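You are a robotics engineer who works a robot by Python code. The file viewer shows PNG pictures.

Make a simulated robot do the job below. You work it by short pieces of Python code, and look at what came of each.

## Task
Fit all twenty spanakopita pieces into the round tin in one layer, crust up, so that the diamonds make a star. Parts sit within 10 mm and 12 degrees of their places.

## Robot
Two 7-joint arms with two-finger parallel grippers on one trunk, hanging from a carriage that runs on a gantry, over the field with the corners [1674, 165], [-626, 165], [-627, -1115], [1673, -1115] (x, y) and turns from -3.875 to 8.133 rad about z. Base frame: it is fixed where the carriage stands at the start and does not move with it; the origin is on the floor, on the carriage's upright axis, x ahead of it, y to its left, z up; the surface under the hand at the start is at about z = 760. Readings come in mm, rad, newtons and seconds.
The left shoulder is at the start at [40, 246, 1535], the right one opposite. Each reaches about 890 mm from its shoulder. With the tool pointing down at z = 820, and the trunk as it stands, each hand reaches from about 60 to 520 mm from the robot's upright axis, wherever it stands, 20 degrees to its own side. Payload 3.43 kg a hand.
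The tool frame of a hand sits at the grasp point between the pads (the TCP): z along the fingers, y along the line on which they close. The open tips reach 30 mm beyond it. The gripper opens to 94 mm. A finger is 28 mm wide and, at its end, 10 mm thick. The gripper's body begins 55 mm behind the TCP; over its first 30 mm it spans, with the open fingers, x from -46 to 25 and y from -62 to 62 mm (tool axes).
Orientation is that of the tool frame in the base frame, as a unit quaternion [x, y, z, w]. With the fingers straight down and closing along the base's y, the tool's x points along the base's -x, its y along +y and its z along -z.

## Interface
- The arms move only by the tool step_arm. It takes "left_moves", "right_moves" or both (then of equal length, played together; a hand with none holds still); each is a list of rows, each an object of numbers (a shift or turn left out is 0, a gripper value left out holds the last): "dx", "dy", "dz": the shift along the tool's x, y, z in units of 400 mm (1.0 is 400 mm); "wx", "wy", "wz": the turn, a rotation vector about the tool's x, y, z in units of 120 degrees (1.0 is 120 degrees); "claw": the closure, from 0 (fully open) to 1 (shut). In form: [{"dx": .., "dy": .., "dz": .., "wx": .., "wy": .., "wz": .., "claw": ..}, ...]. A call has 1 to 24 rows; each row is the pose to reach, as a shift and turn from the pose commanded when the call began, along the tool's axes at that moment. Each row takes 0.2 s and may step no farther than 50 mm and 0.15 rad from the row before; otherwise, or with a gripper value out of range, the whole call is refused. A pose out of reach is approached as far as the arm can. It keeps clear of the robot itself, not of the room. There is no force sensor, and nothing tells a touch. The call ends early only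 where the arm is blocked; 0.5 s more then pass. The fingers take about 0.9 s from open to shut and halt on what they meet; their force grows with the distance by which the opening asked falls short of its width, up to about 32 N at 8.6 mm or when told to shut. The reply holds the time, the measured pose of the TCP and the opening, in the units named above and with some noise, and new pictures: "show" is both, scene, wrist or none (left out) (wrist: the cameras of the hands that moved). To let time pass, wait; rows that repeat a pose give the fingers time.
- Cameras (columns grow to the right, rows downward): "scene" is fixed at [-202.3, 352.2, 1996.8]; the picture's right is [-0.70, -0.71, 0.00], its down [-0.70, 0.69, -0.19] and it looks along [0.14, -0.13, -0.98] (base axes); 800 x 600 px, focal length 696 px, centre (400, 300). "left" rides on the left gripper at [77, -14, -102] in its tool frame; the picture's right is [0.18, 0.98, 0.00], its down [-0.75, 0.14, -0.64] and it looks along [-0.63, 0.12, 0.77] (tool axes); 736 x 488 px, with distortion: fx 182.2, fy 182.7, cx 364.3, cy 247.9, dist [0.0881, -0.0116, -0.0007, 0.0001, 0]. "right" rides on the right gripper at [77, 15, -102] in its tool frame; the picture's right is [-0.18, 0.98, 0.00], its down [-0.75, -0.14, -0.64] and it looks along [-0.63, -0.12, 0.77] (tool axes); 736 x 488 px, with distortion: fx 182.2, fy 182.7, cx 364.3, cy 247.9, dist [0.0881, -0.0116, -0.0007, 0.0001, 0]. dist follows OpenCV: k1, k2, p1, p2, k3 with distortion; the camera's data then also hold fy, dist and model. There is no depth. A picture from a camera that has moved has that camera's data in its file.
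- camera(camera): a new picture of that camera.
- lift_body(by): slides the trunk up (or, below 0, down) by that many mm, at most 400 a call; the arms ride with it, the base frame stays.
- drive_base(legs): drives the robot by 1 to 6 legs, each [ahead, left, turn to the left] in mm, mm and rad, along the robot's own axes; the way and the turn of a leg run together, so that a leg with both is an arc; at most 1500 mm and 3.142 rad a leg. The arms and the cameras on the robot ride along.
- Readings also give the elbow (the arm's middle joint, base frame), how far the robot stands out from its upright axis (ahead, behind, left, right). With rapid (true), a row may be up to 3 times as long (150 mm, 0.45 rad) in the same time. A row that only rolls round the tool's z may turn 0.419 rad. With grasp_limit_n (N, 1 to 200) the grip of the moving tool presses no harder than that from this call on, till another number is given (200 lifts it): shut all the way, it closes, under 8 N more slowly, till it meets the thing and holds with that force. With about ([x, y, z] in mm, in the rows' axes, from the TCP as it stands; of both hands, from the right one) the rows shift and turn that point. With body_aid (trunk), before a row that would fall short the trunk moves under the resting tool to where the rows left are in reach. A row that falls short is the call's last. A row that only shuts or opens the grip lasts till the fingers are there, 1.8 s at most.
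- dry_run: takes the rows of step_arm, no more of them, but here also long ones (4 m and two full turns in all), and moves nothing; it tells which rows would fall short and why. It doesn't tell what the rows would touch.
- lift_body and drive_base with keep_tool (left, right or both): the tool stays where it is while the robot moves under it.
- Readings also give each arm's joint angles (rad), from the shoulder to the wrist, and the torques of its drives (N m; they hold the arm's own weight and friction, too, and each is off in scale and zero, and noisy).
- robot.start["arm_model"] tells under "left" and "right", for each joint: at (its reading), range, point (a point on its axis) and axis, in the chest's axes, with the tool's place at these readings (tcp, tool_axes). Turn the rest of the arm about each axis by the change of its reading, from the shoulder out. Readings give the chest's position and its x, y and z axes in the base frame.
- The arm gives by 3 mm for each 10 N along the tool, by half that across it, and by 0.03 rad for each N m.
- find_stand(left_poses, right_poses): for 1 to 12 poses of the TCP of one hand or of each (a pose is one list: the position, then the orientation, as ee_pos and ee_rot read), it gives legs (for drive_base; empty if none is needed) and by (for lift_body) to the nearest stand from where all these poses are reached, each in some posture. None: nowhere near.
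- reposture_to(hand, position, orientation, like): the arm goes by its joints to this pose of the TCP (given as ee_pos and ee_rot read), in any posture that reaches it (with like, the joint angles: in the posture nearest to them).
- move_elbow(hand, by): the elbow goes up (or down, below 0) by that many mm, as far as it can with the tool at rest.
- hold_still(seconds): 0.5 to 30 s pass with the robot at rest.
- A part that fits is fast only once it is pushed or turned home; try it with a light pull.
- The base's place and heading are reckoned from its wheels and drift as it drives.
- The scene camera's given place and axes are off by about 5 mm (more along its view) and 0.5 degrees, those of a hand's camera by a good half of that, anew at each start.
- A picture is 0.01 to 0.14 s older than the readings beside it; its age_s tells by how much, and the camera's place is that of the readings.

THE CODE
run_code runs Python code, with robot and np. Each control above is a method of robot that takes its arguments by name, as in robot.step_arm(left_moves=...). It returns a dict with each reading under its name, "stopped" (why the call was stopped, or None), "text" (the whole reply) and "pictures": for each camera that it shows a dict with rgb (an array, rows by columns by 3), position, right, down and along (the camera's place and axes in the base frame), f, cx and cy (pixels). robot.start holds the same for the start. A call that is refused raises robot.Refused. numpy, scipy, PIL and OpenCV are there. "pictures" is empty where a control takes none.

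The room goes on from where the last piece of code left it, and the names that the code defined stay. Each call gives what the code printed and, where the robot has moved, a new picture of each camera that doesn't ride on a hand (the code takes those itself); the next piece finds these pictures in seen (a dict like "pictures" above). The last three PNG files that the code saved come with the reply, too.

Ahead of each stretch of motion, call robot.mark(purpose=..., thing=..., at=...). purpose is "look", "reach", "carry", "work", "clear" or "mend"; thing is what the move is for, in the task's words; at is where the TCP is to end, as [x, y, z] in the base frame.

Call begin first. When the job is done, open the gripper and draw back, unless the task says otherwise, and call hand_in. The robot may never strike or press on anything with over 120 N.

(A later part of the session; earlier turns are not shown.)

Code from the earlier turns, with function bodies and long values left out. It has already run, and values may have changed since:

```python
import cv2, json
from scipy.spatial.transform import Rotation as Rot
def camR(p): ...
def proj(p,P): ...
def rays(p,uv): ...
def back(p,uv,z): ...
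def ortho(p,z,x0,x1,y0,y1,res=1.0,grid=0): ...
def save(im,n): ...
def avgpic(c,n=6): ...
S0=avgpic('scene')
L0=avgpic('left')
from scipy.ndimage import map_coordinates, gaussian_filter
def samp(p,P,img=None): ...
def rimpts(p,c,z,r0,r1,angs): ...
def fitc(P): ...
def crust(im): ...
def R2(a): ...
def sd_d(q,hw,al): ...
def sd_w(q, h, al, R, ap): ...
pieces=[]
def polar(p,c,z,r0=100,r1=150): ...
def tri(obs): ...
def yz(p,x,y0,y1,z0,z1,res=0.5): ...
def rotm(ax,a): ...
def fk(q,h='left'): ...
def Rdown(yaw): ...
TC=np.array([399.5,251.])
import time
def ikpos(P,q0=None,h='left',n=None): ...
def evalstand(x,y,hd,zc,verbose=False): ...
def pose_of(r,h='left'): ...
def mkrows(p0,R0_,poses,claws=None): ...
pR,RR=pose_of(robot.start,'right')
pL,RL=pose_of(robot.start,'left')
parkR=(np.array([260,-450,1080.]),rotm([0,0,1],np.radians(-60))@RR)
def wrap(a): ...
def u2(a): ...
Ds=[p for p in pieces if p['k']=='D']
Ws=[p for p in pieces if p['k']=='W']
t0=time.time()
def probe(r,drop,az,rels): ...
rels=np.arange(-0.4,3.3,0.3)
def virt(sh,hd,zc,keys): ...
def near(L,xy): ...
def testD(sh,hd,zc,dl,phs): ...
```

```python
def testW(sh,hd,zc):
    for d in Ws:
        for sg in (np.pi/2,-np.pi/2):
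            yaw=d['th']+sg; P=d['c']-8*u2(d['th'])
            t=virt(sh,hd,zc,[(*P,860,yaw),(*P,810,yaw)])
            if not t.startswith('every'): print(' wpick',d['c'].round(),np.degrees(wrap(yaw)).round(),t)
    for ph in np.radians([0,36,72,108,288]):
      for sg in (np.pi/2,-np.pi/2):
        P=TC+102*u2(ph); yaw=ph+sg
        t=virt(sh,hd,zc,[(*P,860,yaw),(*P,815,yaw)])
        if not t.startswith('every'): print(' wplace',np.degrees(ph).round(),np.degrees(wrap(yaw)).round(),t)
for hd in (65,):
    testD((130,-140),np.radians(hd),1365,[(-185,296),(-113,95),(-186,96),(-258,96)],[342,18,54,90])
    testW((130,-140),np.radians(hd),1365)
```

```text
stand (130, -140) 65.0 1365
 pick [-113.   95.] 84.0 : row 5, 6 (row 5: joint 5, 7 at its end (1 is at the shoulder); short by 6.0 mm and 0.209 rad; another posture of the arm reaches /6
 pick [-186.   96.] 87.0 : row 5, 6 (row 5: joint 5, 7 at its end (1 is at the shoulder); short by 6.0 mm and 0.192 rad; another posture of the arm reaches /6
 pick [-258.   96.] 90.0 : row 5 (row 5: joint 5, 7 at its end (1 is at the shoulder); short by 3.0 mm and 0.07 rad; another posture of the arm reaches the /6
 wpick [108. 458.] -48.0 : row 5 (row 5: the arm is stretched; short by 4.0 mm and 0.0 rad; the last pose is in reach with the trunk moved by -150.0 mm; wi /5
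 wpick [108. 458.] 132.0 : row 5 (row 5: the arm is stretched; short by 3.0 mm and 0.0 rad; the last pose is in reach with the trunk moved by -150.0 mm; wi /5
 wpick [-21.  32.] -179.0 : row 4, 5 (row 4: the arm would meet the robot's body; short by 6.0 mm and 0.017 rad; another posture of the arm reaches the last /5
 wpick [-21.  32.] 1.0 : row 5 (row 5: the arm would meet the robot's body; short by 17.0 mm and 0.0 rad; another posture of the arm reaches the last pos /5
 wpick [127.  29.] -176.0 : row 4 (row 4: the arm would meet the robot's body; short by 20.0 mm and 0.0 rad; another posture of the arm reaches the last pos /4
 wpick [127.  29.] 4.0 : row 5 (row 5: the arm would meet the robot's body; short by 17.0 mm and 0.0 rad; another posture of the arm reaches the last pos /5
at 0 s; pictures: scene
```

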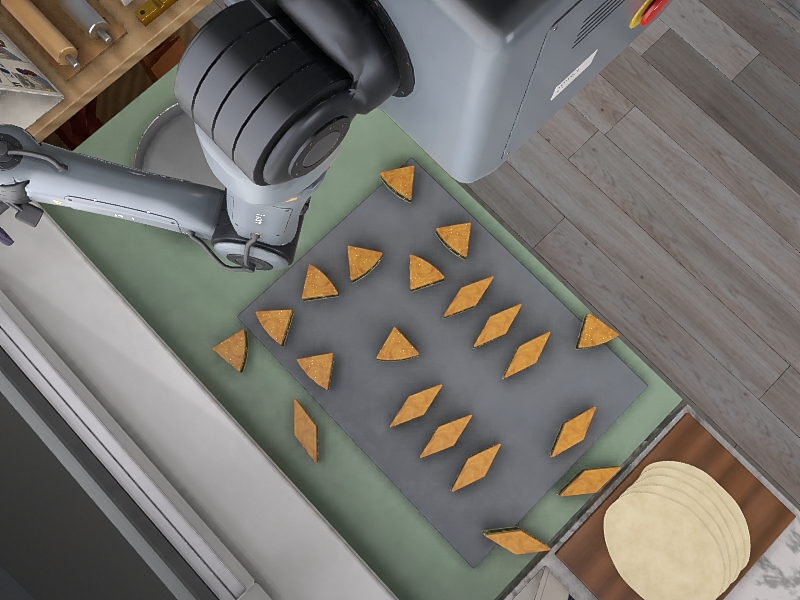

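```python
def ease(n):
    v=np.minimum(np.minimum((np.arange(n)+.8)/2.2,(n-np.arange(n)-.35)/2.4),1); return np.cumsum(v)/v.sum()
ps=[(pR+(parkR[0]-pR)*s,rotm([0,0,1],np.radians(-60)*s)@RR) for s in ease(13)]
rows=mkrows(pR,RR,ps)
t=robot.dry_run(right_moves=rows)['text']; print(t)
assert t.startswith('every')
robot.mark(purpose='clear',thing='right hand, out of the way of the round tin',at=[260,-450,1080])
r=robot.step_arm(right_moves=rows); print(r['stopped'],r['right_ee_pos'])
hd=np.radians(52); st=np.array([-40,-70])-R2(hd)@[40,246]
al=R2(-hd/2)@st/(np.sin(hd/2)/(hd/2))
robot.mark(purpose='reach',thing='spanakopita diamonds',at=[-25,357,914])
r=robot.drive_base(legs=[[float(al[0]),float(al[1]),float(hd)]]); print(st,r['text'])
```

```text
every row is in reach
None [258.5, -450.1, 1079.5]
[ 129.22418637 -252.97315307] t: 6.1
left_ee_pos: [-26.5, 354.9, 1085.0]
left_ee_rot: [-0.44, 0.898, 0.0, 0.0]
left_width: 94.0
left_joint angles: [0.089, 0.086, 0.602, 1.737, 0.07, -1.859, -0.672]
left_joint torques: [9.02, 8.37, -0.41, 8.85, -0.01, -0.09, 0.0]
left_elbow: [-43.1, -1.7, 1201.7]
right_ee_pos: [645.7, -324.3, 1078.6]
right_ee_rot: [0.07, 0.998, 0.0, 0.001]
right_width: 94.1
right_joint angles: [-0.237, -0.113, 0.642, 2.105, 0.188, -1.85, 0.218]
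right_joint torques: [3.95, 3.01, 0.63, 8.56, 0.01, 0.01, 0.01]
right_elbow: [300.5, -406.6, 1198.6]
trunk travel left (down, up): [-688.0, 93.0]
robot x, y, heading: [128.3, -254.7, 0.916]
stands out: [439.0, 94.0, 560.0, 504.0]
chest position: [131.1, -254.4, 1534.9]
chest axes: [[0.6134, 0.7898, -0.0001], [-0.7898, 0.6134, -0.0001], [0.0, 0.0001, 1.0]]
at 6 s; pictures: scene
```

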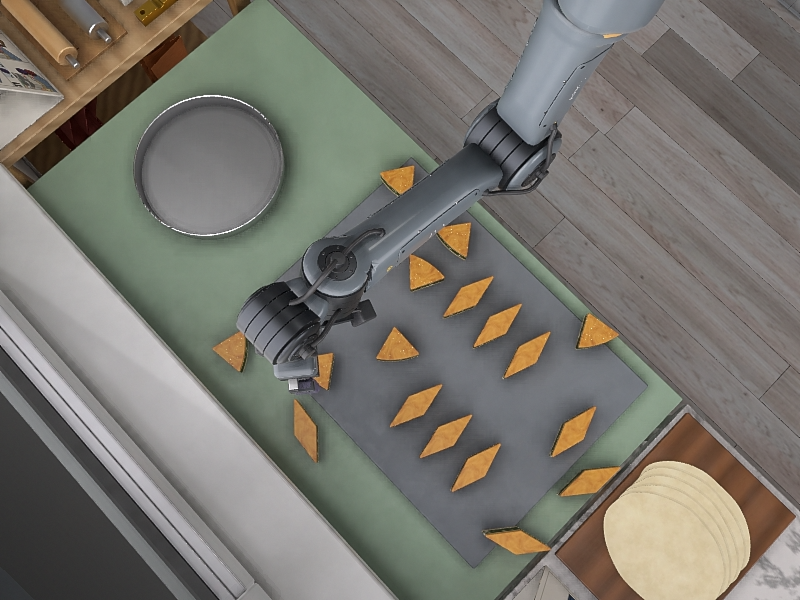

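```python
def snap(c='left',n=6):
    rs=[robot.camera(camera=c) for i in range(n)]
    ps=[r['pictures'][c] for r in rs]
    p=dict(ps[0]); p['rgb']=np.clip(np.mean([q['rgb'].astype(float) for q in ps],0)+.5,0,255).astype(np.uint8)
    for k in ['position','right','down','along']: p[k]=np.mean([q[k] for q in ps],0)
    if 'left_ee_pos' in rs[0]:
        p['tcp']=np.mean([r['left_ee_pos'] for r in rs],0); p['tcp_sd']=np.std([r['left_ee_pos'] for r in rs],0)
        p['w']=np.mean([r['left_width'] for r in rs])
    p['pos_sd']=np.std([q['position'] for q in ps],0); p['ax_sd']=np.std([q['along'] for q in ps],0)
    p['r']=rs[-1]
    return p
L1=snap(); S1=avgpic('scene')
print(L1['r'].keys()); print(L1['pos_sd'],L1['ax_sd'])
r=robot.lift_body(by=-170); print(r['text'])
L2=snap()
save(cv2.resize(L1['rgb'],None,fx=2,fy=2,interpolation=cv2.INTER_CUBIC),'a.png')
save(cv2.resize(L2['rgb'],None,fx=2,fy=2,interpolation=cv2.INTER_CUBIC),'b.png')
```

```text
dict_keys(['stopped', 'text', 'taken', 'pictures'])
[0. 0. 0.] [0. 0. 0.]
t: 8.8
left_ee_pos: [-26.9, 354.9, 916.0]
left_ee_rot: [-0.44, 0.898, 0.0, 0.0]
left_width: 94.0
left_joint angles: [0.089, 0.086, 0.6, 1.738, 0.07, -1.861, -0.674]
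left_joint torques: [8.8, 7.54, -0.16, 8.62, -0.01, 0.06, -0.04]
left_elbow: [-44.0, -1.2, 1032.9]
right_ee_pos: [646.0, -324.7, 910.0]
right_ee_rot: [0.07, 0.998, 0.0, 0.001]
right_width: 94.1
right_joint angles: [-0.237, -0.112, 0.641, 2.107, 0.192, -1.852, 0.216]
right_joint torques: [3.75, 3.19, 0.58, 7.87, -0.03, 0.07, 0.01]
right_elbow: [299.5, -407.5, 1027.3]
trunk travel left (down, up): [-518.0, 263.0]
robot x, y, heading: [128.5, -254.9, 0.916]
stands out: [439.0, 94.0, 560.0, 504.0]
chest position: [130.5, -254.6, 1365.4]
chest axes: [[0.6131, 0.79, 0.0], [-0.79, 0.6131, 0.0], [0.0, 0.0, 1.0]]
at 9 s; pictures: scene, a.png, b.png
```

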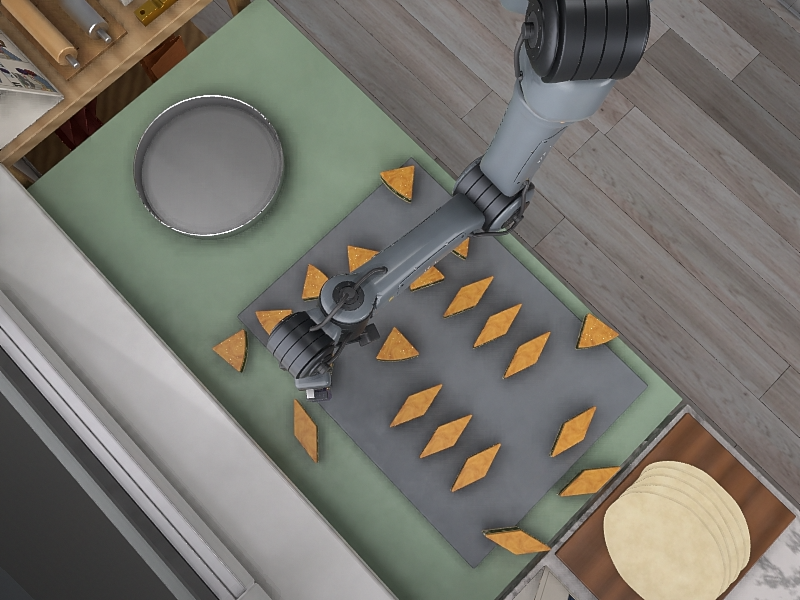

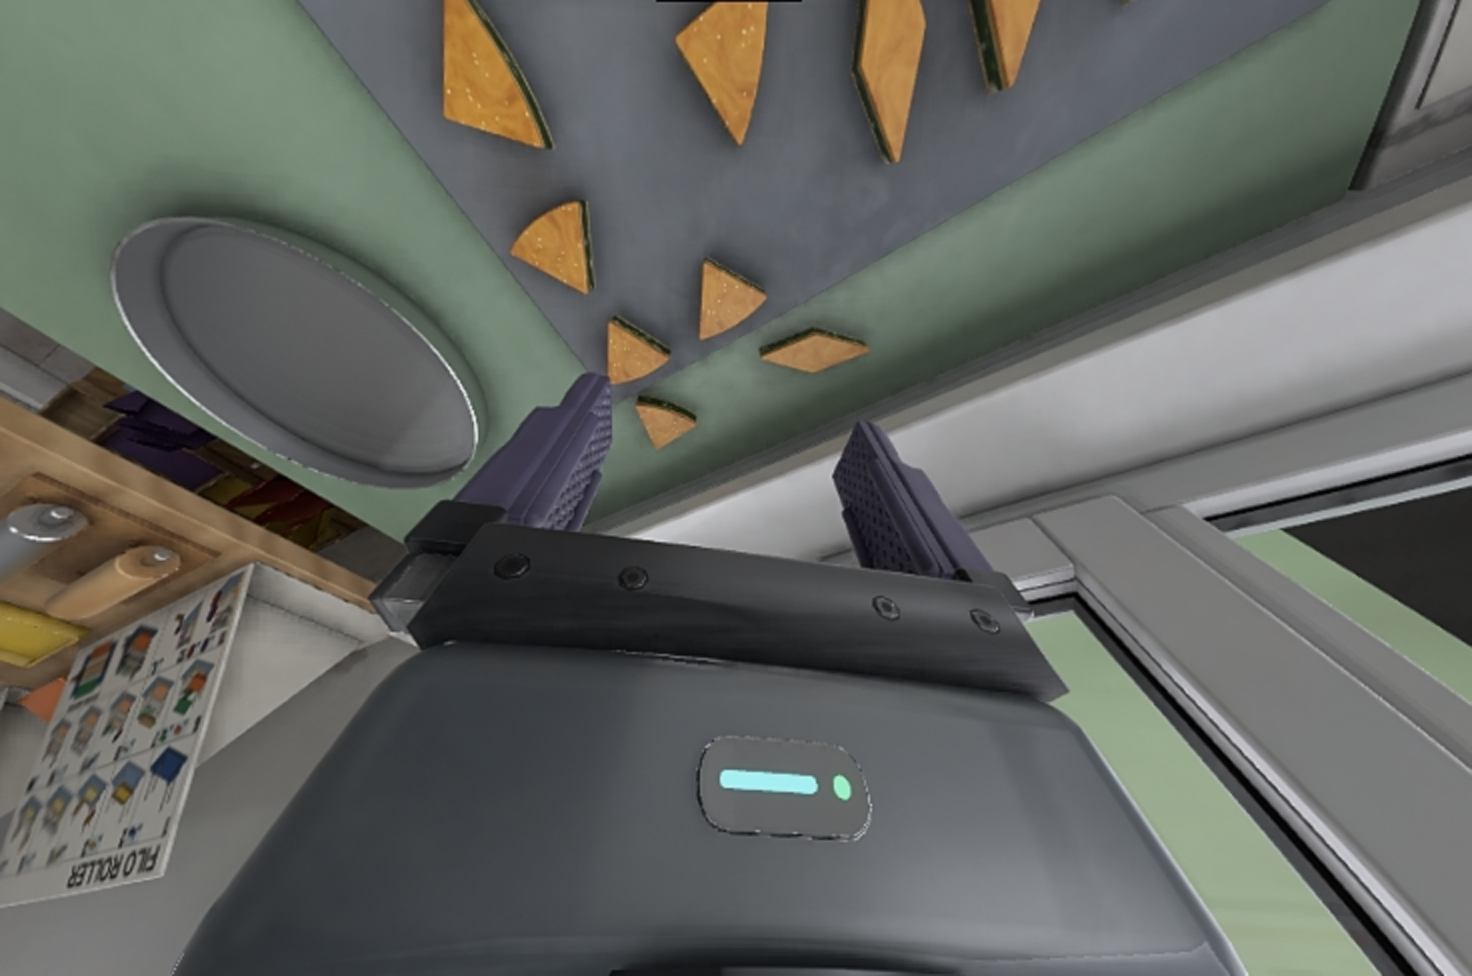

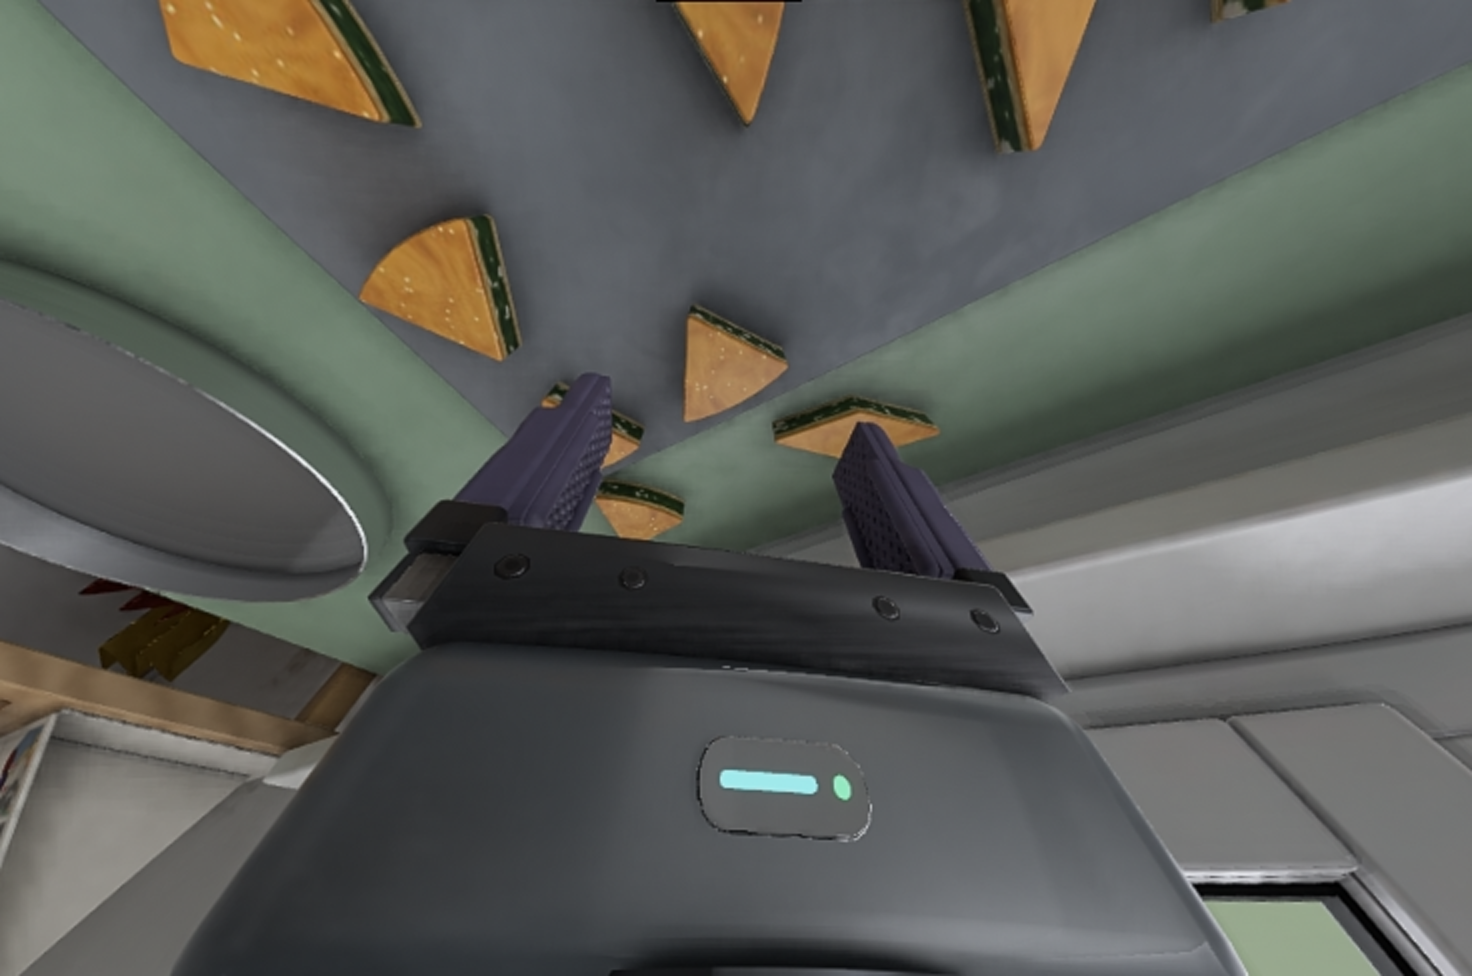

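```python
def zoom(p,u0,v0,u1,v1,k): return cv2.resize(p['rgb'][v0:v1,u0:u1],None,fx=k,fy=k,interpolation=cv2.INTER_CUBIC)
save(zoom(L2,70,0,280,190,6),'a.png'); save(zoom(L2,320,0,560,240,5),'b.png')
for p in (L1,L2): print(p['position'],p['right'],p['down'],p['along'])
for a,b in [((745,143),(748,122)),((897,161),(1037,148)),((887,162),(997,152)),((444,119),(175,60)),((535,146),(382,122)),((550,149),(421,126)),((512,252),(361,298)),((587,293),(501,360)),((701,338),(686,421)),((765,297),(787,365))]:
    print(tri([(L1,np.array(a)/2-.25),(L2,np.array(b)/2-.25)]))
```

```text
[ -62.8  285.2 1187.7] [-0.8891  0.4578  0.0008] [0.3518 0.6819 0.6413] [ 0.293   0.5704 -0.7672]
[ -62.2  285.8 1017.2] [-0.8888  0.4583 -0.0007] [0.3512 0.682  0.6415] [ 0.2944  0.5699 -0.7671]
(array([-83.6, 273.3, 696. ]), [array([-1.2, -0.3]), array([1.9, 0.3])])
(array([-178.8,  340.7,  795.1]), [array([-0.1,  0.6]), array([ 0.5, -1.3])])
(array([-183.7,  343. ,  753.7]), [array([-0.1,  0.5]), array([ 0.4, -1. ])])
(array([106.4, 173.2, 798.6]), [array([-0. , -0.1]), array([-0.,  0.])])
(array([ 65.6, 206.3, 779.8]), [array([0.1, 0.7]), array([-0.5, -1.3])])
(array([ 62.2, 208.1, 758.9]), [array([0. , 0.1]), array([-0.1, -0.2])])
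(array([125.2, 246.5, 802. ]), [array([0. , 0.1]), array([-0.1, -0.2])])
(array([ 89.1, 296.5, 802.8]), [array([0., 0.]), array([-0.1, -0.1])])
(array([ 15.2, 375.4, 803.7]), [array([-0.2, -0.1]), array([0.3, 0.1])])
(array([-55.5, 373.5, 799.2]), [array([-0., -0.]), array([ 0.1, -0. ])])
at 9 s; pictures: a.png, b.png
```

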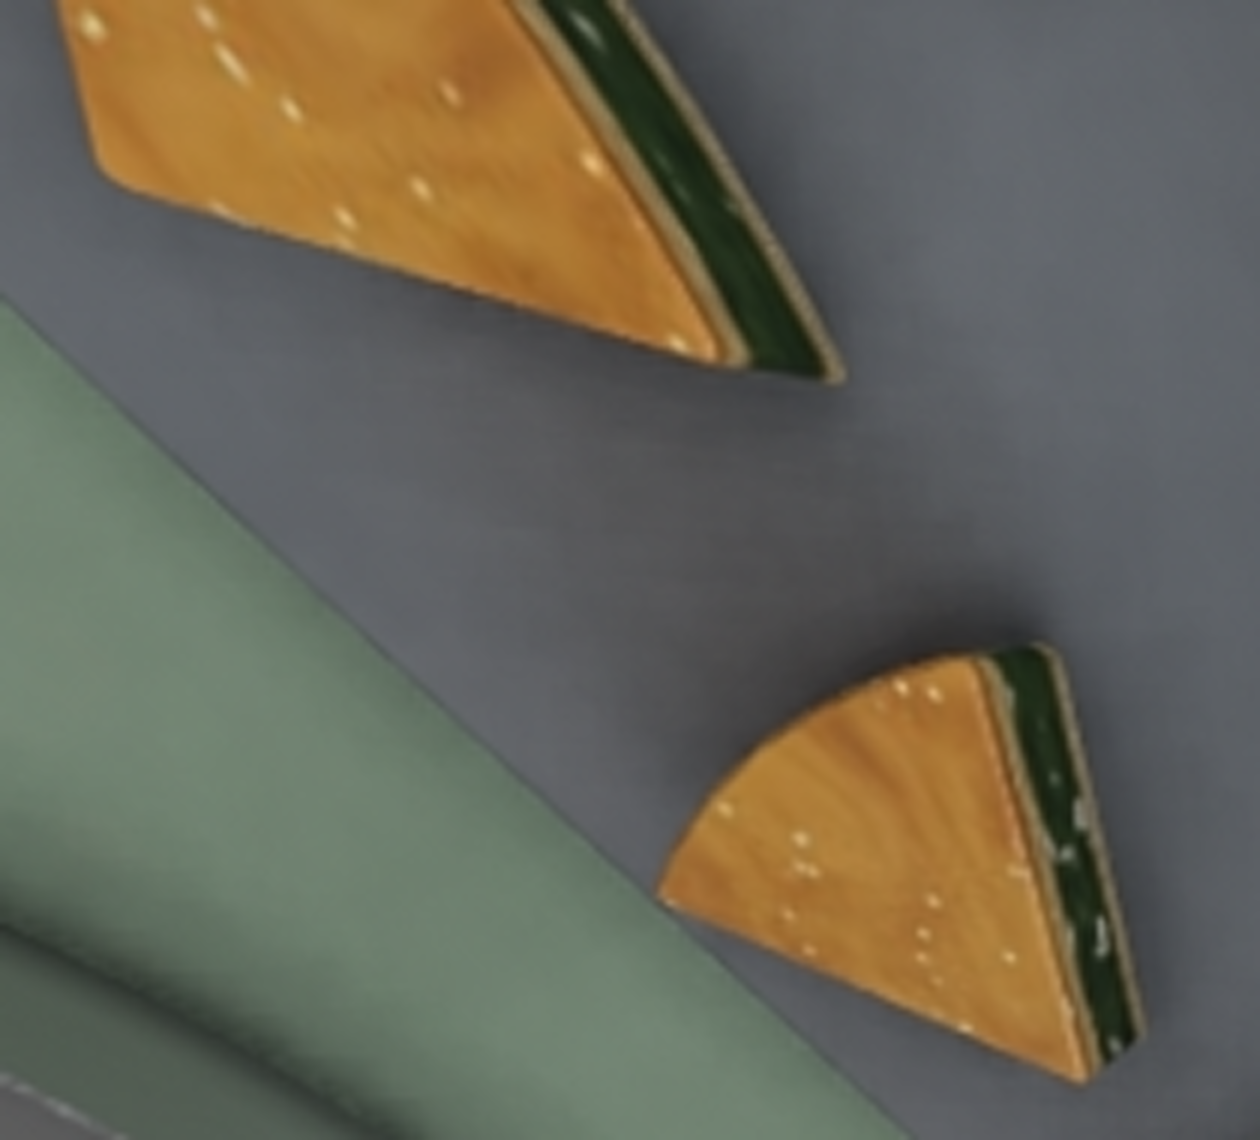

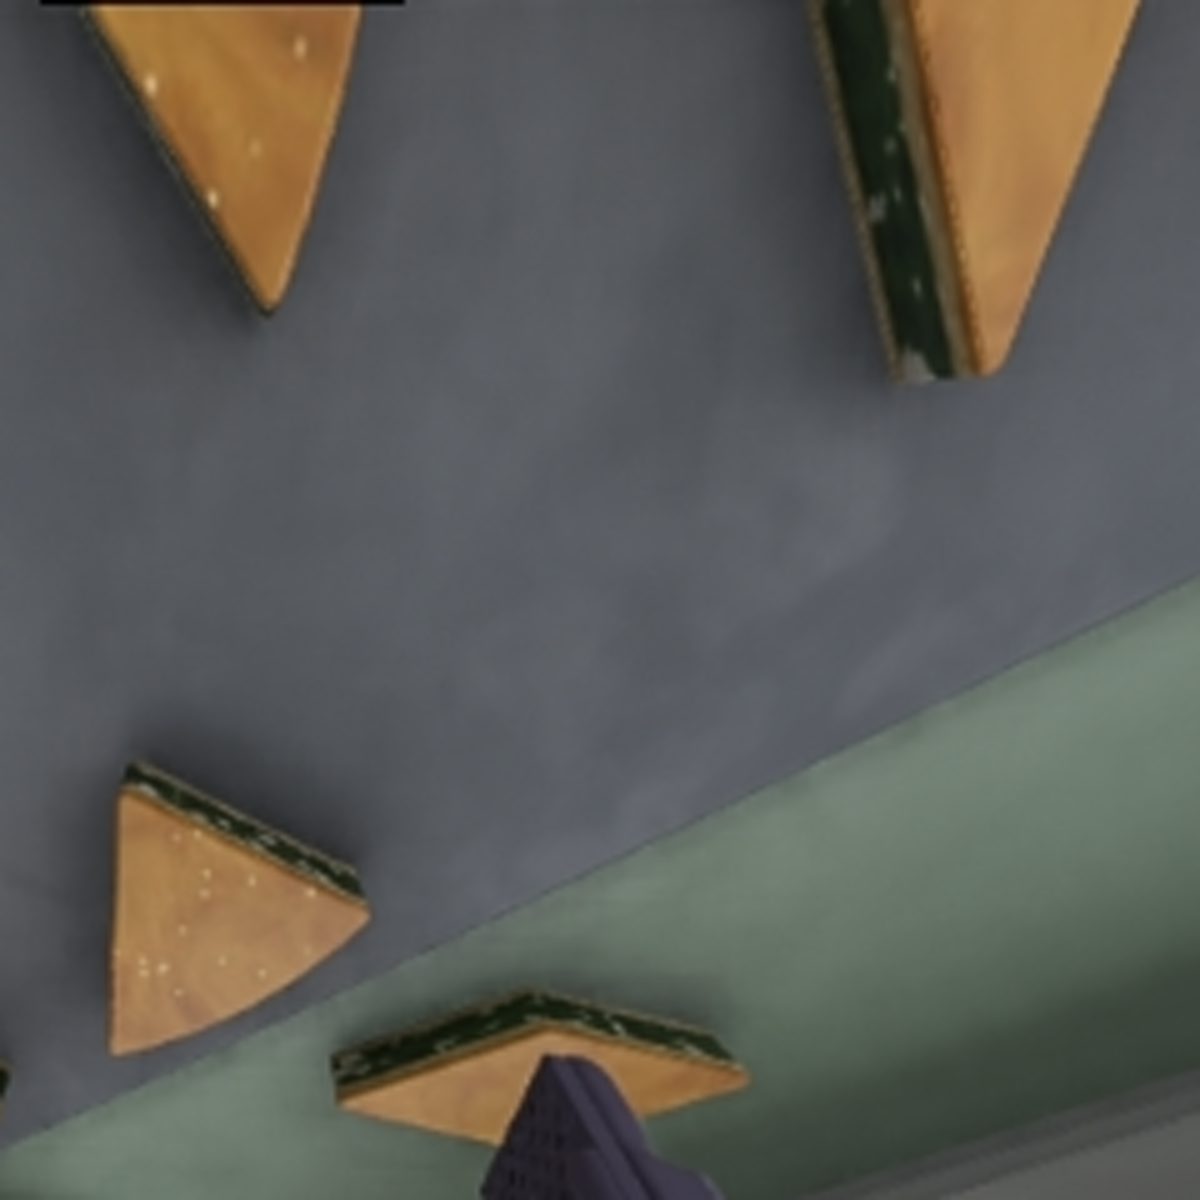

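```python
from scipy.spatial.transform import Slerp
LAST=r
cmd={'p':np.array([-26.7,354.9,915.5]),'yaw':np.radians(180+52.19),'tilt':0.0}
SH=np.array([130.7,-254.5])+R2(np.radians(52.19))@[40,246]
def Rtool(yaw,tilt=0.): return Rdown(yaw)@rotm([0,1,0],tilt)
def cl(w): return float(np.clip(1-w/94.,0,1))
def relyaw(p,yaw): return wrap(yaw-np.arctan2(SH[1]-p[1],SH[0]-p[0]))
def unwrap_to(p,yaw):
    # the yaw equal to yaw (mod 2 pi) that keeps the wrist roll inside its range
    a0=np.arctan2(cmd['p'][1]-SH[1],cmd['p'][0]-SH[0]); a1=np.arctan2(p[1]-SH[1],p[0]-SH[0])
    r0=cmd.get('rel',relyaw(cmd['p'],cmd['yaw'])); r1=relyaw(p,yaw)
    return cmd['yaw']+wrap(a1-a0)+(r1-r0)
def dense(p1,yaw1,tilt1=0.,zc=None,up=0.,down=0.,rmin=330,p0=None,yaw0=None,tilt0=None):
    # curve: straight up by 'up', blended across at height zc, straight down by 'down'
    p0=cmd['p'] if p0 is None else p0; yaw0=cmd['yaw'] if yaw0 is None else yaw0; tilt0=cmd['tilt'] if tilt0 is None else tilt0
    p1=np.asarray(p1,float); out=[]
    za=p0[2]+up; zb=p1[2]+down
    for s in np.linspace(0,1,30)[:-1]:
        if up>0: out.append([p0[0],p0[1],p0[2]+up*s,yaw0,tilt0])
    L=np.linalg.norm(p1[:2]-p0[:2]); S=np.linspace(0,1,300)
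    XY=p0[:2]+(p1[:2]-p0[:2])*S[:,None]
    if L>100:
        n=np.array([-(p1-p0)[1],(p1-p0)[0]])/L; n*=np.sign(n@((p0+p1)[:2]/2-SH))
        lim=min(rmin,np.linalg.norm(p0[:2]-SH),np.linalg.norm(p1[:2]-SH))-1
        for b in np.arange(0,300,5):
            Q=XY+n*b*(4*S*(1-S))[:,None]
            if np.linalg.norm(Q-SH,axis=1).min()>=lim: break
        XY=Q
    Z=za+(zb-za)*S
    if zc is not None:
        e=min(.5,45/max(L,1)); Z=Z+(zc-za)*(1-S)*np.sin(np.pi/2*np.clip(S/e,0,1))**1+(zc-zb)*S*np.sin(np.pi/2*np.clip((1-S)/e,0,1))
    for s,xy,z in zip(S,XY,Z): out.append([xy[0],xy[1],z,yaw0+(yaw1-yaw0)*s,tilt0+(tilt1-tilt0)*s])
    for s in np.linspace(0,1,30)[1:]:
        if down>0: out.append([p1[0],p1[1],zb-down*s,yaw1,tilt1])
    return np.array(out)
def sample(D,vh=47.,vz=22.,va=.142,nmin=2):
    d=np.diff(D,axis=0)
    ds=np.maximum(np.sqrt((d[:,0]**2+d[:,1]**2)/vh**2+(d[:,2]/vz)**2),np.hypot(d[:,3],d[:,4])/va)+1e-9
    s=np.r_[0,np.cumsum(ds)]
    for n in range(nmin,80):
        e=ease(n)
        if np.diff(np.r_[0,e]).max()*s[-1]<=1: break
    return np.stack([np.interp(e*s[-1],s,D[:,i]) for i in range(5)],1)
def torows(W,claws=None):
    return mkrows(cmd['p'],Rtool(cmd['yaw'],cmd['tilt']),[(w[:3],Rtool(w[3],w[4])) for w in W],claws)
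def play(W,claws=None,check=True,**kw):
    global LAST
    W=np.asarray(W); claws=[None]*len(W) if claws is None else list(claws)
    if check:
        idx=np.unique(np.linspace(0,len(W)-1,min(24,len(W))).round().astype(int))
        t=robot.dry_run(left_moves=torows(W[idx]))['text']
        if not t.startswith('every'): raise RuntimeError(t)
    k=int(np.ceil(len(W)/24)); 
    for ix in np.array_split(np.arange(len(W)),k):
        r=robot.step_arm(left_moves=torows(W[ix],[claws[i] for i in ix]),**kw); LAST=r
        w=W[ix[-1]]; cmd.update(p=w[:3].copy(),yaw=w[3],tilt=w[4])
        if r['stopped']: raise RuntimeError(r['text'])
    p,R=pose_of(r); e=Rot.from_matrix(R@Rtool(cmd['yaw'],cmd['tilt']).T).as_rotvec()
    print(f"t {r['t']} rows {len(W)} p {p} err {(p-cmd['p']).round(1)} rot {(e*1000).round(0)} w {r['left_width']} q {r['left_joint angles']} chest {r['chest position'][2]}")
    return r
def shot():
    p=robot.camera(camera='left')['pictures']['left']; p=dict(p)
    p['tp'],p['tR']=pose_of(LAST); p['w']=LAST['left_width']; p['cmd']=dict(cmd); p['q']=np.array(LAST['left_joint angles']); return p
d=near(Ds,(-185,296)); yaw=d['th']+np.pi; P=np.r_[d['c']-22*u2(yaw),862]
W=sample(dense(P,unwrap_to(P,yaw)))
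print(np.c_[W[:,:3],np.degrees(W[:,3])].round(1))
robot.mark(purpose='reach',thing='spanakopita diamond',at=P.tolist())
play(W,[cl(58)]*len(W))
L3=shot(); save(zoom(L3,150,0,580,300,3.5),'a.png')
a=robot.camera(camera='left')['pictures']['left']; print(np.abs(a['rgb'].astype(float)-L3['rgb']).mean(), a['position'],L3['position'])
```

```text
[[ -37.7  352.3  911.7  234.5]
 [ -62.5  346.5  903.2  239.6]
 [ -92.8  339.4  892.8  245.8]
 [-123.1  332.3  882.4  252.1]
 [-153.4  325.2  872.   258.3]
 [-174.3  320.3  864.8  262.6]
 [-182.5  318.3  862.   264.3]]
t 10.5 rows 7 p [-183.1  317.8  858.9] err [-0.6 -0.5 -3.1] rot [-2. -4. -2.] w 58.1 q [0.019, 0.073, 0.953, 1.642, 0.213, -1.721, -0.607] chest 1365.4
0.9086388542409123 [-176.3  239.3  961.6] [-176.3  239.3  961.6]
at 11 s; pictures: scene, a.png
```

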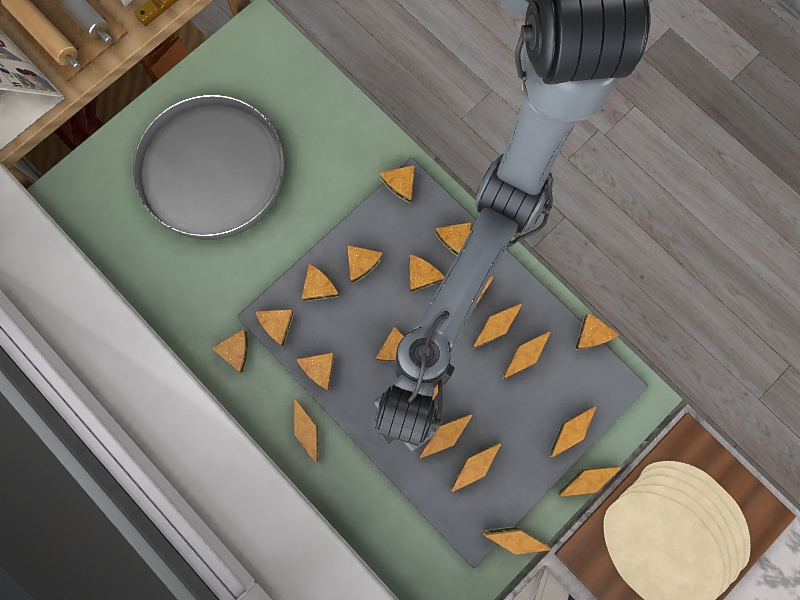

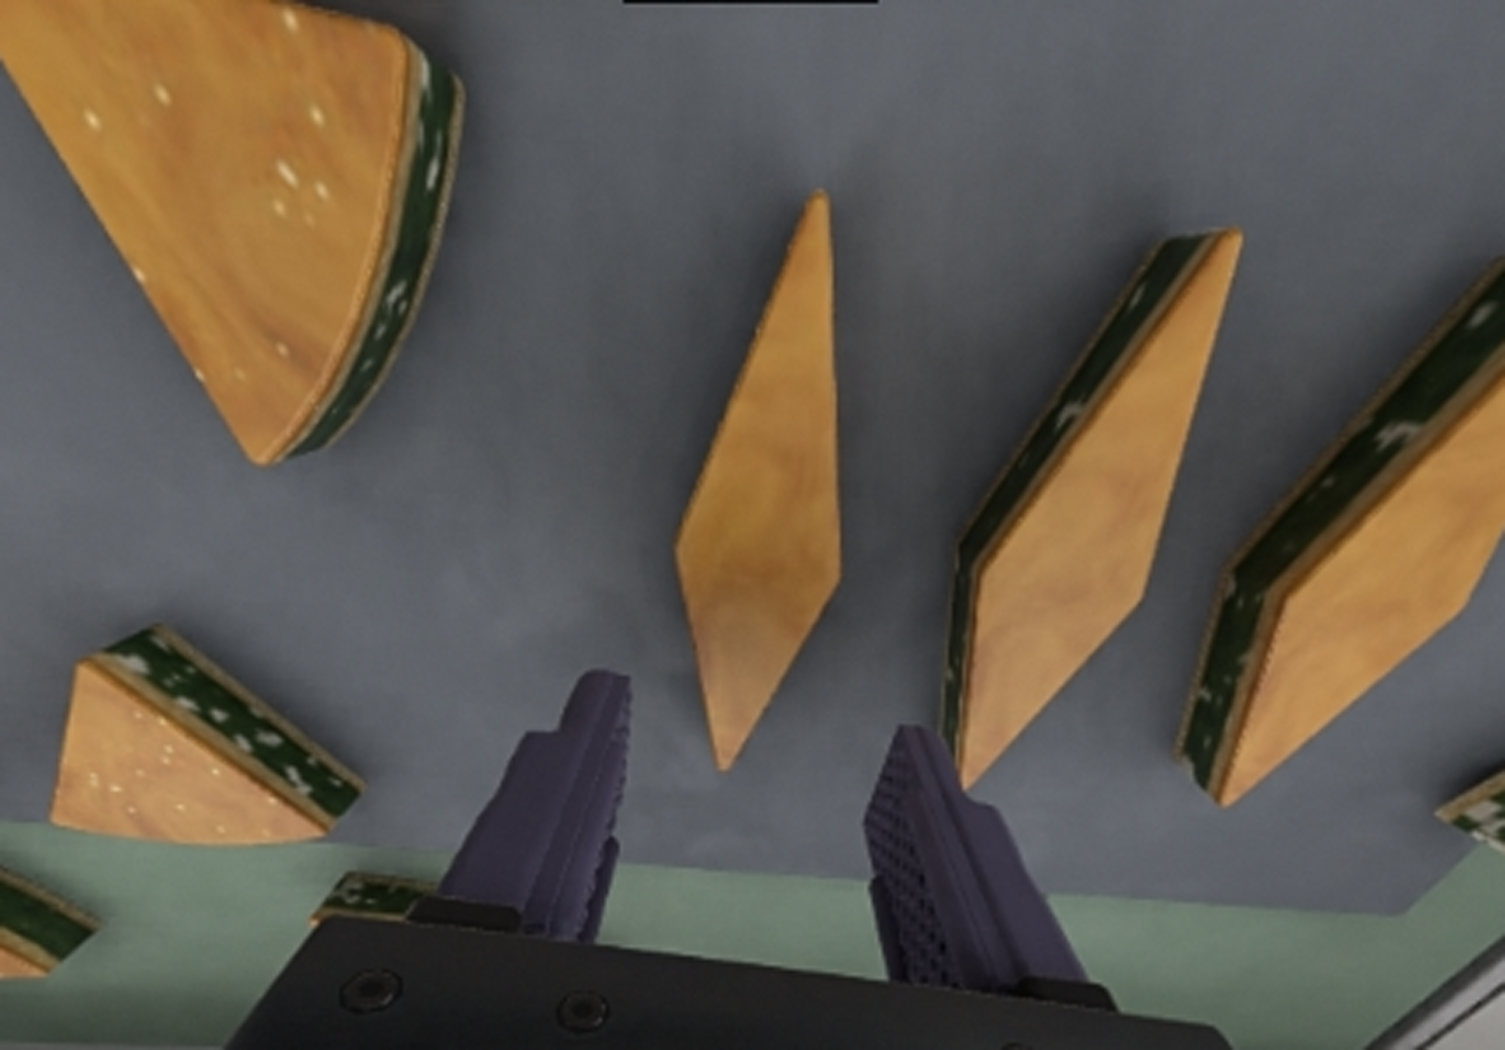

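```python
# nominal camera mount in the tool frame
def mount_from(p,tp,tR): return tR.T@(p['position']-tp), tR.T@camR(p)
ms=[mount_from(L0,*pose_of(robot.start)),mount_from(L3,L3['tp'],L3['tR'])]
for m in ms: print(m[0].round(2),'\n',m[1].T.round(4))
def ortho_n(M):
    U,_,V=np.linalg.svd(M); return U@V
MC0=np.array([77.,-14,-102]); MR0=ortho_n(np.mean([m[1] for m in ms],0))
def toolcam(p,mc=None,mr=None):
    q=dict(p); q['position']=MC0 if mc is None else mc; R=MR0 if mr is None else mr
    q['right'],q['down'],q['along']=R.T; return q
def draw_f(p,w,u0,v0,u1,v1,k,mc=None,mr=None):
    im=zoom(p,u0,v0,u1,v1,k); im=np.clip(im.astype(float)*1.6,0,255).astype(np.uint8); q=toolcam(p,mc,mr)
    for s in (-1,1):
        for x,y,z in [(14,0,30),(-14,0,30),(14,10,30),(14,0,10),(14,10,10),(14,0,-10)]:
            uv=(proj(q,np.array([x,s*(w/2+y),z]))-[u0,v0]+.5)*k-.5
            cv2.circle(im,tuple(int(round(a)) for a in uv),3,(255,255,0),-1)
    return im
save(draw_f(L0,94,250,175,490,285,6),'a.png'); save(draw_f(L3,58.1,270,175,470,285,7),'b.png')
```

```text
[  78.2  -13.9 -102.7] 
 [[ 0.1834  0.983   0.001 ]
 [-0.7535  0.1412 -0.6421]
 [-0.6314  0.1169  0.7666]]
[  77.52  -15.19 -102.54] 
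 [[ 0.1836  0.983   0.002 ]
 [-0.754   0.1422 -0.6412]
 [-0.6306  0.1161  0.7673]]
at 11 s; pictures: a.png, b.png
```

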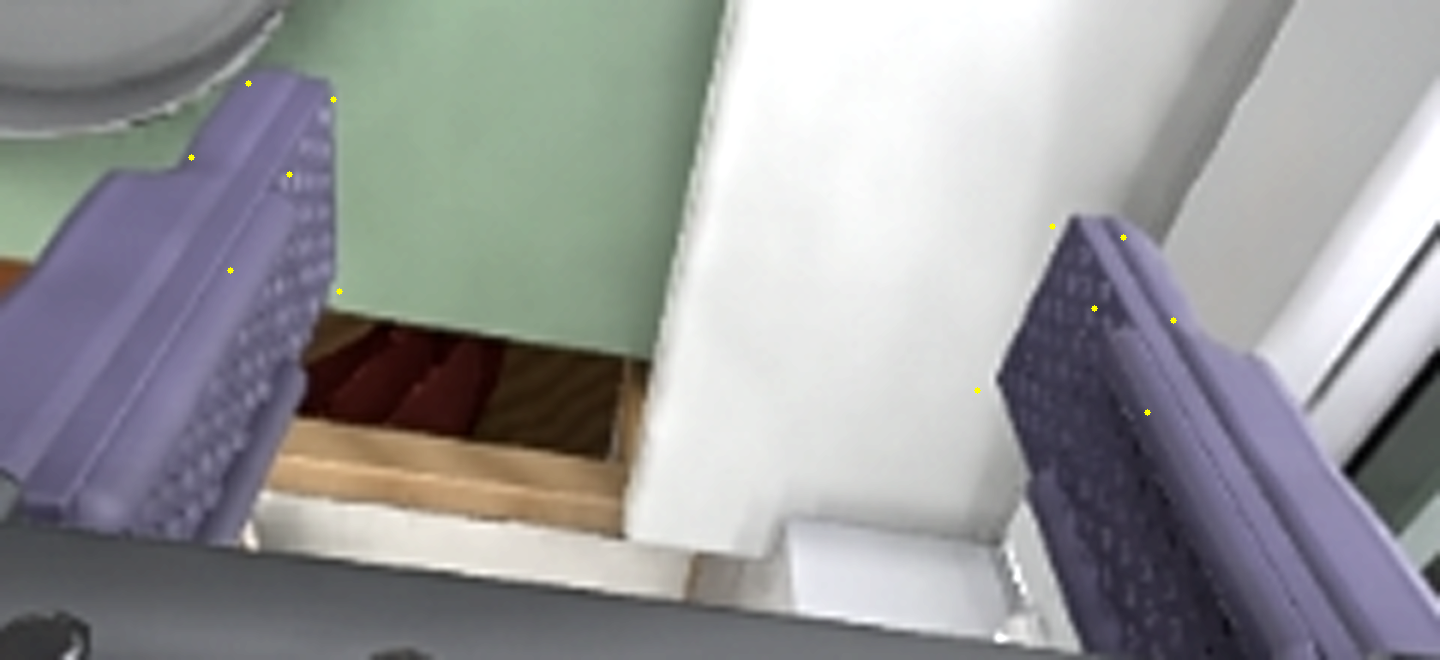

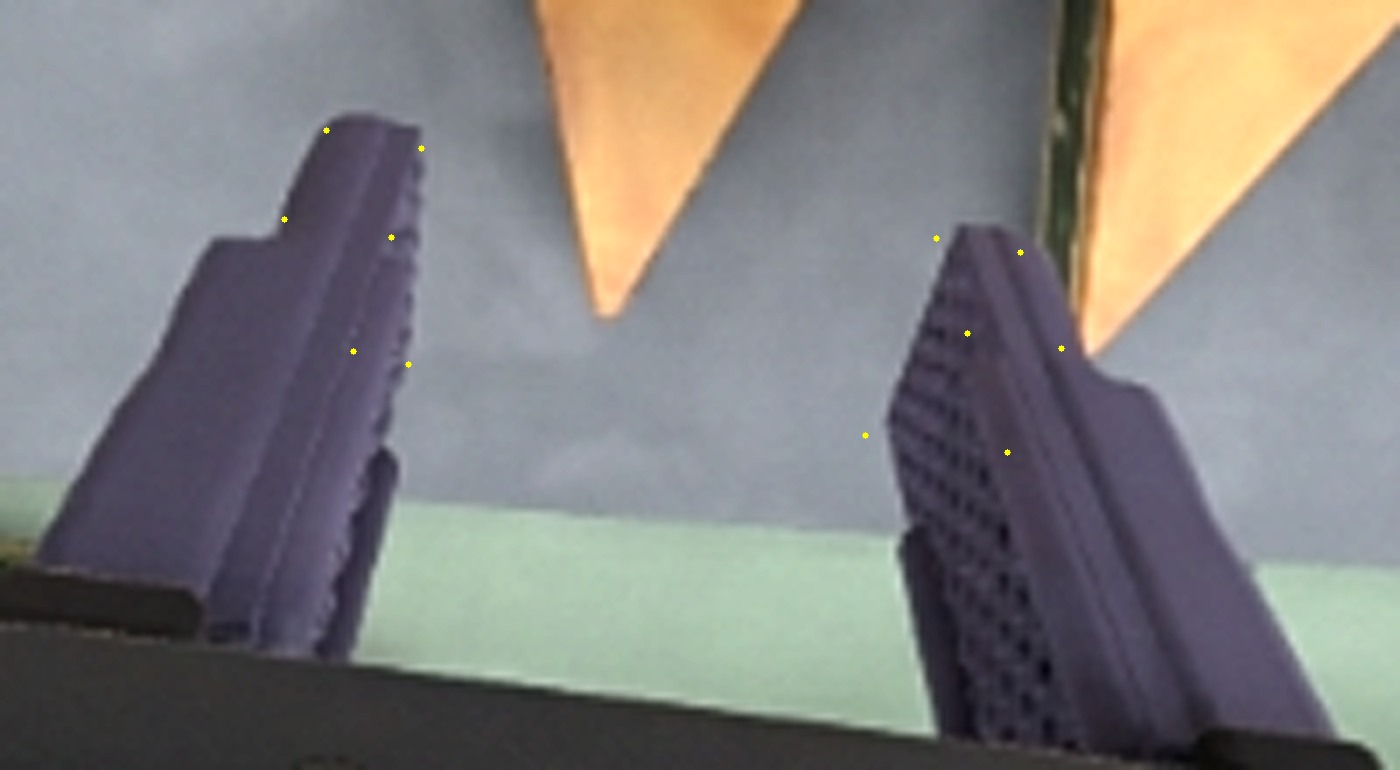

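```python
G=dict(hw=20.0,wh=59.0,zt=800.,dg1=9.,dg0=33.,H=38.)
A18=np.radians(18); A36=np.radians(36); RARC=131.; AP=38.
def outline(k,g=G,step=2.5,mg=3.):
    # returns points, outward normals (local frame); sample count is independent of g
    if k=='D':
        hw=g['hw']; t=np.arange(mg,58,step); P=[];N=[]
        for sx in (1,-1):
            for sy in (1,-1):
                P.append(np.stack([sx*t*np.cos(A18),sy*(hw-t*np.sin(A18))],1)); N.append(np.tile([sx*np.sin(A18),sy*np.cos(A18)],(len(t),1)))
        return np.vstack(P),np.vstack(N)
    t=np.arange(mg+2,59,step); P=[];N=[]
    for sy in (1,-1):
        P.append(np.stack([-AP+t*np.cos(A36),sy*t*np.sin(A36)],1)); N.append(np.tile([-np.sin(A36),sy*np.cos(A36)],(len(t),1)))
    a=np.arange(-32.5,32.6,step)/RARC; n=np.stack([np.cos(a),np.sin(a)],1)
    P.append(n*RARC+[g['wh']-AP-RARC,0]); N.append(n)
    return np.vstack(P),np.vstack(N)
def sdist(k,q,g=G):
    if k=='D': return np.maximum((abs(q[...,1])-g['hw'])*np.cos(A18)+abs(q[...,0])*np.sin(A18),abs(q[...,0])-57.2)
    return np.maximum(np.maximum(abs(q[...,1])*np.cos(A36)-(q[...,0]+AP)*np.sin(A36),-q[...,0]-AP+1.),np.hypot(q[...,0]-(g['wh']-AP-RARC),q[...,1])-RARC)
def poly(k,g=G):
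    if k=='D':
        e=g['hw']-57.2*np.tan(A18); return np.array([[57.2,e],[0,g['hw']],[-57.2,e],[-57.2,-e],[0,-g['hw']],[57.2,-e]])
    a=np.linspace(-.274,.274,9); arc=np.stack([np.cos(a),np.sin(a)],1)*RARC+[g['wh']-AP-RARC,0]
    return np.vstack([[-AP+1,-.7],arc,[-AP+1,.7]])
def densify(V,step=1.):
    out=[]
    for a,b in zip(V,np.roll(V,-1,0)):
        n=max(1,int(np.linalg.norm(b-a)/step)); out.append(a+(b-a)*np.arange(n)[:,None]/n)
    return np.vstack(out)
CAL=dict(dc=np.zeros(3),dr=np.zeros(3))   # mount correction, tool axes
def corr(p,dc=None,dr=None,dp=np.zeros(6)):
    if 'dist' not in p: return p
    dc=CAL['dc'] if dc is None else dc; dr=CAL['dr'] if dr is None else dr
    tR=camR(p)@MR0.T; q=dict(p)
    q['position']=p['position']+tR@dc+dp[:3]
    R=Rot.from_rotvec(tR@dr+dp[3:]).as_matrix()@ortho_n(camR(p)); q['right'],q['down'],q['along']=R.T
    return q
MC0=np.array([77.4,-14.4,-102.4])
def gmask(p):
    m=np.zeros(p['rgb'].shape[:2],np.uint8)
    if 'dist' not in p: return m
    q=toolcam(p,MC0+CAL['dc'],Rot.from_rotvec(CAL['dr']).as_matrix()@MR0); w=p.get('w',94)/2
    boxes=[((-46,27),(-72,72),(-90,-55))]
    for s in (-1,1): boxes+=[((-15,15.5),(s*(w-.5),s*(w+11.5)),(5,31)),((-15,15.5),(s*(w-1),s*(w+21)),(-56,8))]
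    for bx,by,bz in boxes:
        Pt=np.array(np.meshgrid(np.linspace(*bx,6),np.linspace(*by,8),np.linspace(*bz,6))).reshape(3,-1).T
        uv=proj(q,Pt); uv=uv[uv[:,0]>-5000]
        cv2.fillConvexPoly(m,cv2.convexHull(np.clip(uv,-2000,2000).round().astype(np.int32)),1)
    m[:3]=1; m[-2:]=1; m[:,:2]=1; m[:,-2:]=1
    return cv2.dilate(m,np.ones((5,5),np.uint8))
def prep(p):
    f=p['rgb'].astype(np.float32)
    p['O']=cv2.GaussianBlur(f[...,0]-f[...,2],(0,0),.5); p['R']=cv2.GaussianBlur(f[...,0],(0,0),.5); p['m']=gmask(p); return p
def world(pc,q,z):
    Q=q@R2(pc['th']).T+pc['c']; return np.c_[Q,np.broadcast_to(z,len(Q))]
def occluded(C,P,others):
    o=np.zeros(len(P),bool)
    for b in others:
        if np.linalg.norm(b['c']-P[:,:2].mean(0))>190: continue
        for z in np.linspace(b['z'],b['z']-G['H'],6):
            t=(z-C[2])/(P[:,2]-C[2]); Q=C[:2]+(P[:,:2]-C[:2])*t[:,None]
            o|=(t<0.999)&(sdist(b['k'],(Q-b['c'])@R2(b['th']))<1.0)
    return o
def find_edges(p,pc,K=4,types=('sil','g1','g0','bot'),others=(),q=None):
    q=corr(p) if q is None else q
    P,N=outline(pc['k']); T=np.c_[-N[:,1],N[:,0]]; out=[]
    Wt=world(pc,P,pc['z']); Nw=N@R2(pc['th']).T
    v=q['position']-Wt; face=(v[:,:2]*Nw).sum(1)/v[:,2]
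    for ty in types:
        dz={'sil':0,'top':0,'g1':G['dg1'],'g0':G['dg0'],'bot':G['H']}[ty]
        A=world(pc,P,pc['z']-dz); u=proj(q,A); tn=proj(q,world(pc,P+T*.5,pc['z']-dz))-u; on=proj(q,world(pc,P+N*.5,pc['z']-dz))-u
        nu=np.c_[-tn[:,1],tn[:,0]]; nu/=np.linalg.norm(nu,axis=1)[:,None]+1e-9; nu*=np.sign((nu*on).sum(1))[:,None]
        wpx=((proj(q,world(pc,P,pc['z']-G['H']))-proj(q,Wt))*nu).sum(1)
        ok={'sil':face<-0.02,'top':wpx>0,'g1':wpx>7,'g0':wpx>9,'bot':wpx>9}[ty]
        s=np.arange(-K,K+.01,.25); U=u[:,None]+nu[:,None]*s[None,:,None]
        ok&=map_coordinates(p['m'],[U[...,1],U[...,0]],order=0,cval=1).max(1)==0
        if len(others): ok&=~occluded(q['position'],A,others)
        img={'sil':p['O'],'top':p['R'],'g1':p['R'],'g0':p['R'],'bot':p['O']}[ty]; sg=1 if ty=='g0' else -1
        V=map_coordinates(img,[U[...,1],U[...,0]],order=1,mode='nearest')
        Dv=sg*gaussian_filter(V,(0,2),order=(0,1),mode='nearest')*4
        i=Dv.argmax(1); pk=Dv[np.arange(len(i)),i]; ok&=(i>0)&(i<len(s)-1)&(pk>{'sil':14,'top':6,'g1':12,'g0':8,'bot':6}[ty])
        i=np.clip(i,1,len(s)-2); j=np.arange(len(i)); a,b,c=Dv[j,i-1],Dv[j,i],Dv[j,i+1]
        off=s[i]+.25*.5*(a-c)/(a-2*b+c-1e-9)
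        if ok.sum()>2: out.append(dict(ty=ty,idx=np.nonzero(ok)[0],m=(u+nu*off[:,None])[ok],nu=nu[ok],off=off[ok]))
    return out
def edge_res(q,pc,E,g=G):
    P,N=outline(pc['k'],g); r=[]
    for e in E:
        dz={'sil':0,'top':g.get('dtop',0),'g1':g['dg1'],'g0':g['dg0'],'bot':g['H']}[e['ty']]
        r.append(((proj(q,world(pc,P[e['idx']],pc['z']-dz))-e['m'])*e['nu']).sum(1)*{'sil':1,'top':.5,'g1':.7,'g0':.5,'bot':.5}[e['ty']])
    return np.concatenate(r) if r else np.zeros(0)
def coarse(p,pc,rng=14,dth=6):
    q=corr(p); P,N=outline(pc['k'],step=4); best=(-1e9,)
    g=np.arange(-rng,rng+.1,1.); DX=np.array(np.meshgrid(g,g)).reshape(2,-1).T
    for da in np.radians(np.arange(-dth,dth+.1,1.5)):
        b=dict(pc,th=pc['th']+da); sc=0; okk=True
        vals=[]
        for o in (-1.5,1.5):
            A=world(b,P+N*o,pc['z'])[None]+np.c_[DX,np.zeros(len(DX))][:,None]; u=proj(q,A)
            vals.append(map_coordinates(p['O'],[u[...,1],u[...,0]],order=1,mode='nearest'))
            okk=okk&(map_coordinates(p['m'],[u[...,1],u[...,0]],order=0,cval=1)==0)
        sc=((vals[0]-vals[1])*okk).sum(1); i=sc.argmax()
        if sc[i]>best[0]: best=(sc[i],pc['c']+DX[i],b['th'],okk[i].mean())
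    return dict(pc,c=best[1],th=best[2],vis=best[3],sc=best[0])
def overlay(p,pcs,box,k,E=None):
    q=corr(p); im=zoom(p,*box,k).copy(); o=np.array(box[:2])
    for pc in pcs:
        u=(proj(q,world(pc,densify(poly(pc['k']),2),pc['z']))-o+.5)*k-.5
        for a in u:
            if abs(a).max()<5000: cv2.circle(im,(int(round(a[0])),int(round(a[1]))),1,(0,255,255),-1)
    for e in (E or []):
        for a in (e['m']-o+.5)*k-.5: cv2.circle(im,(int(round(a[0])),int(round(a[1]))),1,{'sil':(255,0,0),'top':(255,255,255),'g1':(255,0,255),'g0':(255,255,0),'bot':(0,0,255)}[e['ty']],-1)
    return im
for pc in pieces:
    if 'c785' not in pc: pc['c785']=pc['c'].copy()
    pc['c']=S0['position'][:2]+(pc['c785']-S0['position'][:2])*(S0['position'][2]-800)/(S0['position'][2]-785); pc['z']=800.; pc['cs']=pc['c'].copy(); pc['ths']=pc['th']
L1['w']=L2['w']=94
for p in (L1,L2,L3): prep(p)
for nm,p in (('L1',L1),('L2',L2),('L3',L3)):
    for i,pc in enumerate(pieces):
        c=coarse(p,pc)
        if c['vis']>.5: print(nm,i,pc['k'],pc['c'].round(1),(c['c']-pc['c']),np.degrees(c['th']-pc['th']).round(1),round(c['vis'],2),round(c['sc']))
```

```text
L1 0 D [-83.2 460.9] [ -2. -14.] 0.0 1.0 1401
L1 1 W [104.2 456.2] [  0. -14.] 0.0 1.0 1037
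L1 2 W [-21.6 373.5] [  2. -13.] 0.0 1.0 2059
L1 3 W [ 88.4 372.4] [  2. -13.] 1.5 0.91 1690
L1 7 D [-184.9  297.1] [  2. -12.] 0.0 0.62 2143
L1 8 W [ 87.  274.2] [  3. -14.] 0.0 1.0 2797
L1 9 W [-90.7 252.1] [  3. -14.] 0.0 0.73 2518
L1 11 W [ 64.5 188.4] [  3. -14.] 0.0 0.89 3223
L2 0 D [-83.2 460.9] [ -4. -14.] -1.5 0.68 840
L2 1 W [104.2 456.2] [ -7. -14.] 4.5 0.56 403
L2 2 W [-21.6 373.5] [  3. -13.] 0.0 1.0 2419
L2 8 W [ 87.  274.2] [  3. -13.] 0.0 1.0 3488
L3 2 W [-21.6 373.5] [  4. -14.] 0.0 1.0 2033
L3 3 W [ 88.4 372.4] [  4. -14.] 0.0 1.0 2756
L3 4 D [-460.   334.4] [ 14. -14.] 6.0 0.91 817
L3 5 D [-328.3  297.8] [  6. -14.] -1.5 1.0 3220
L3 6 D [-256.6  297.4] [  5. -14.] 0.0 0.91 3202
L3 7 D [-184.9  297.1] [  5. -14.] 0.0 1.0 4163
L3 9 W [-90.7 252.1] [  4. -14.] 0.0 0.69 2618
at 11 s; pictures: none, as the robot has not moved
```

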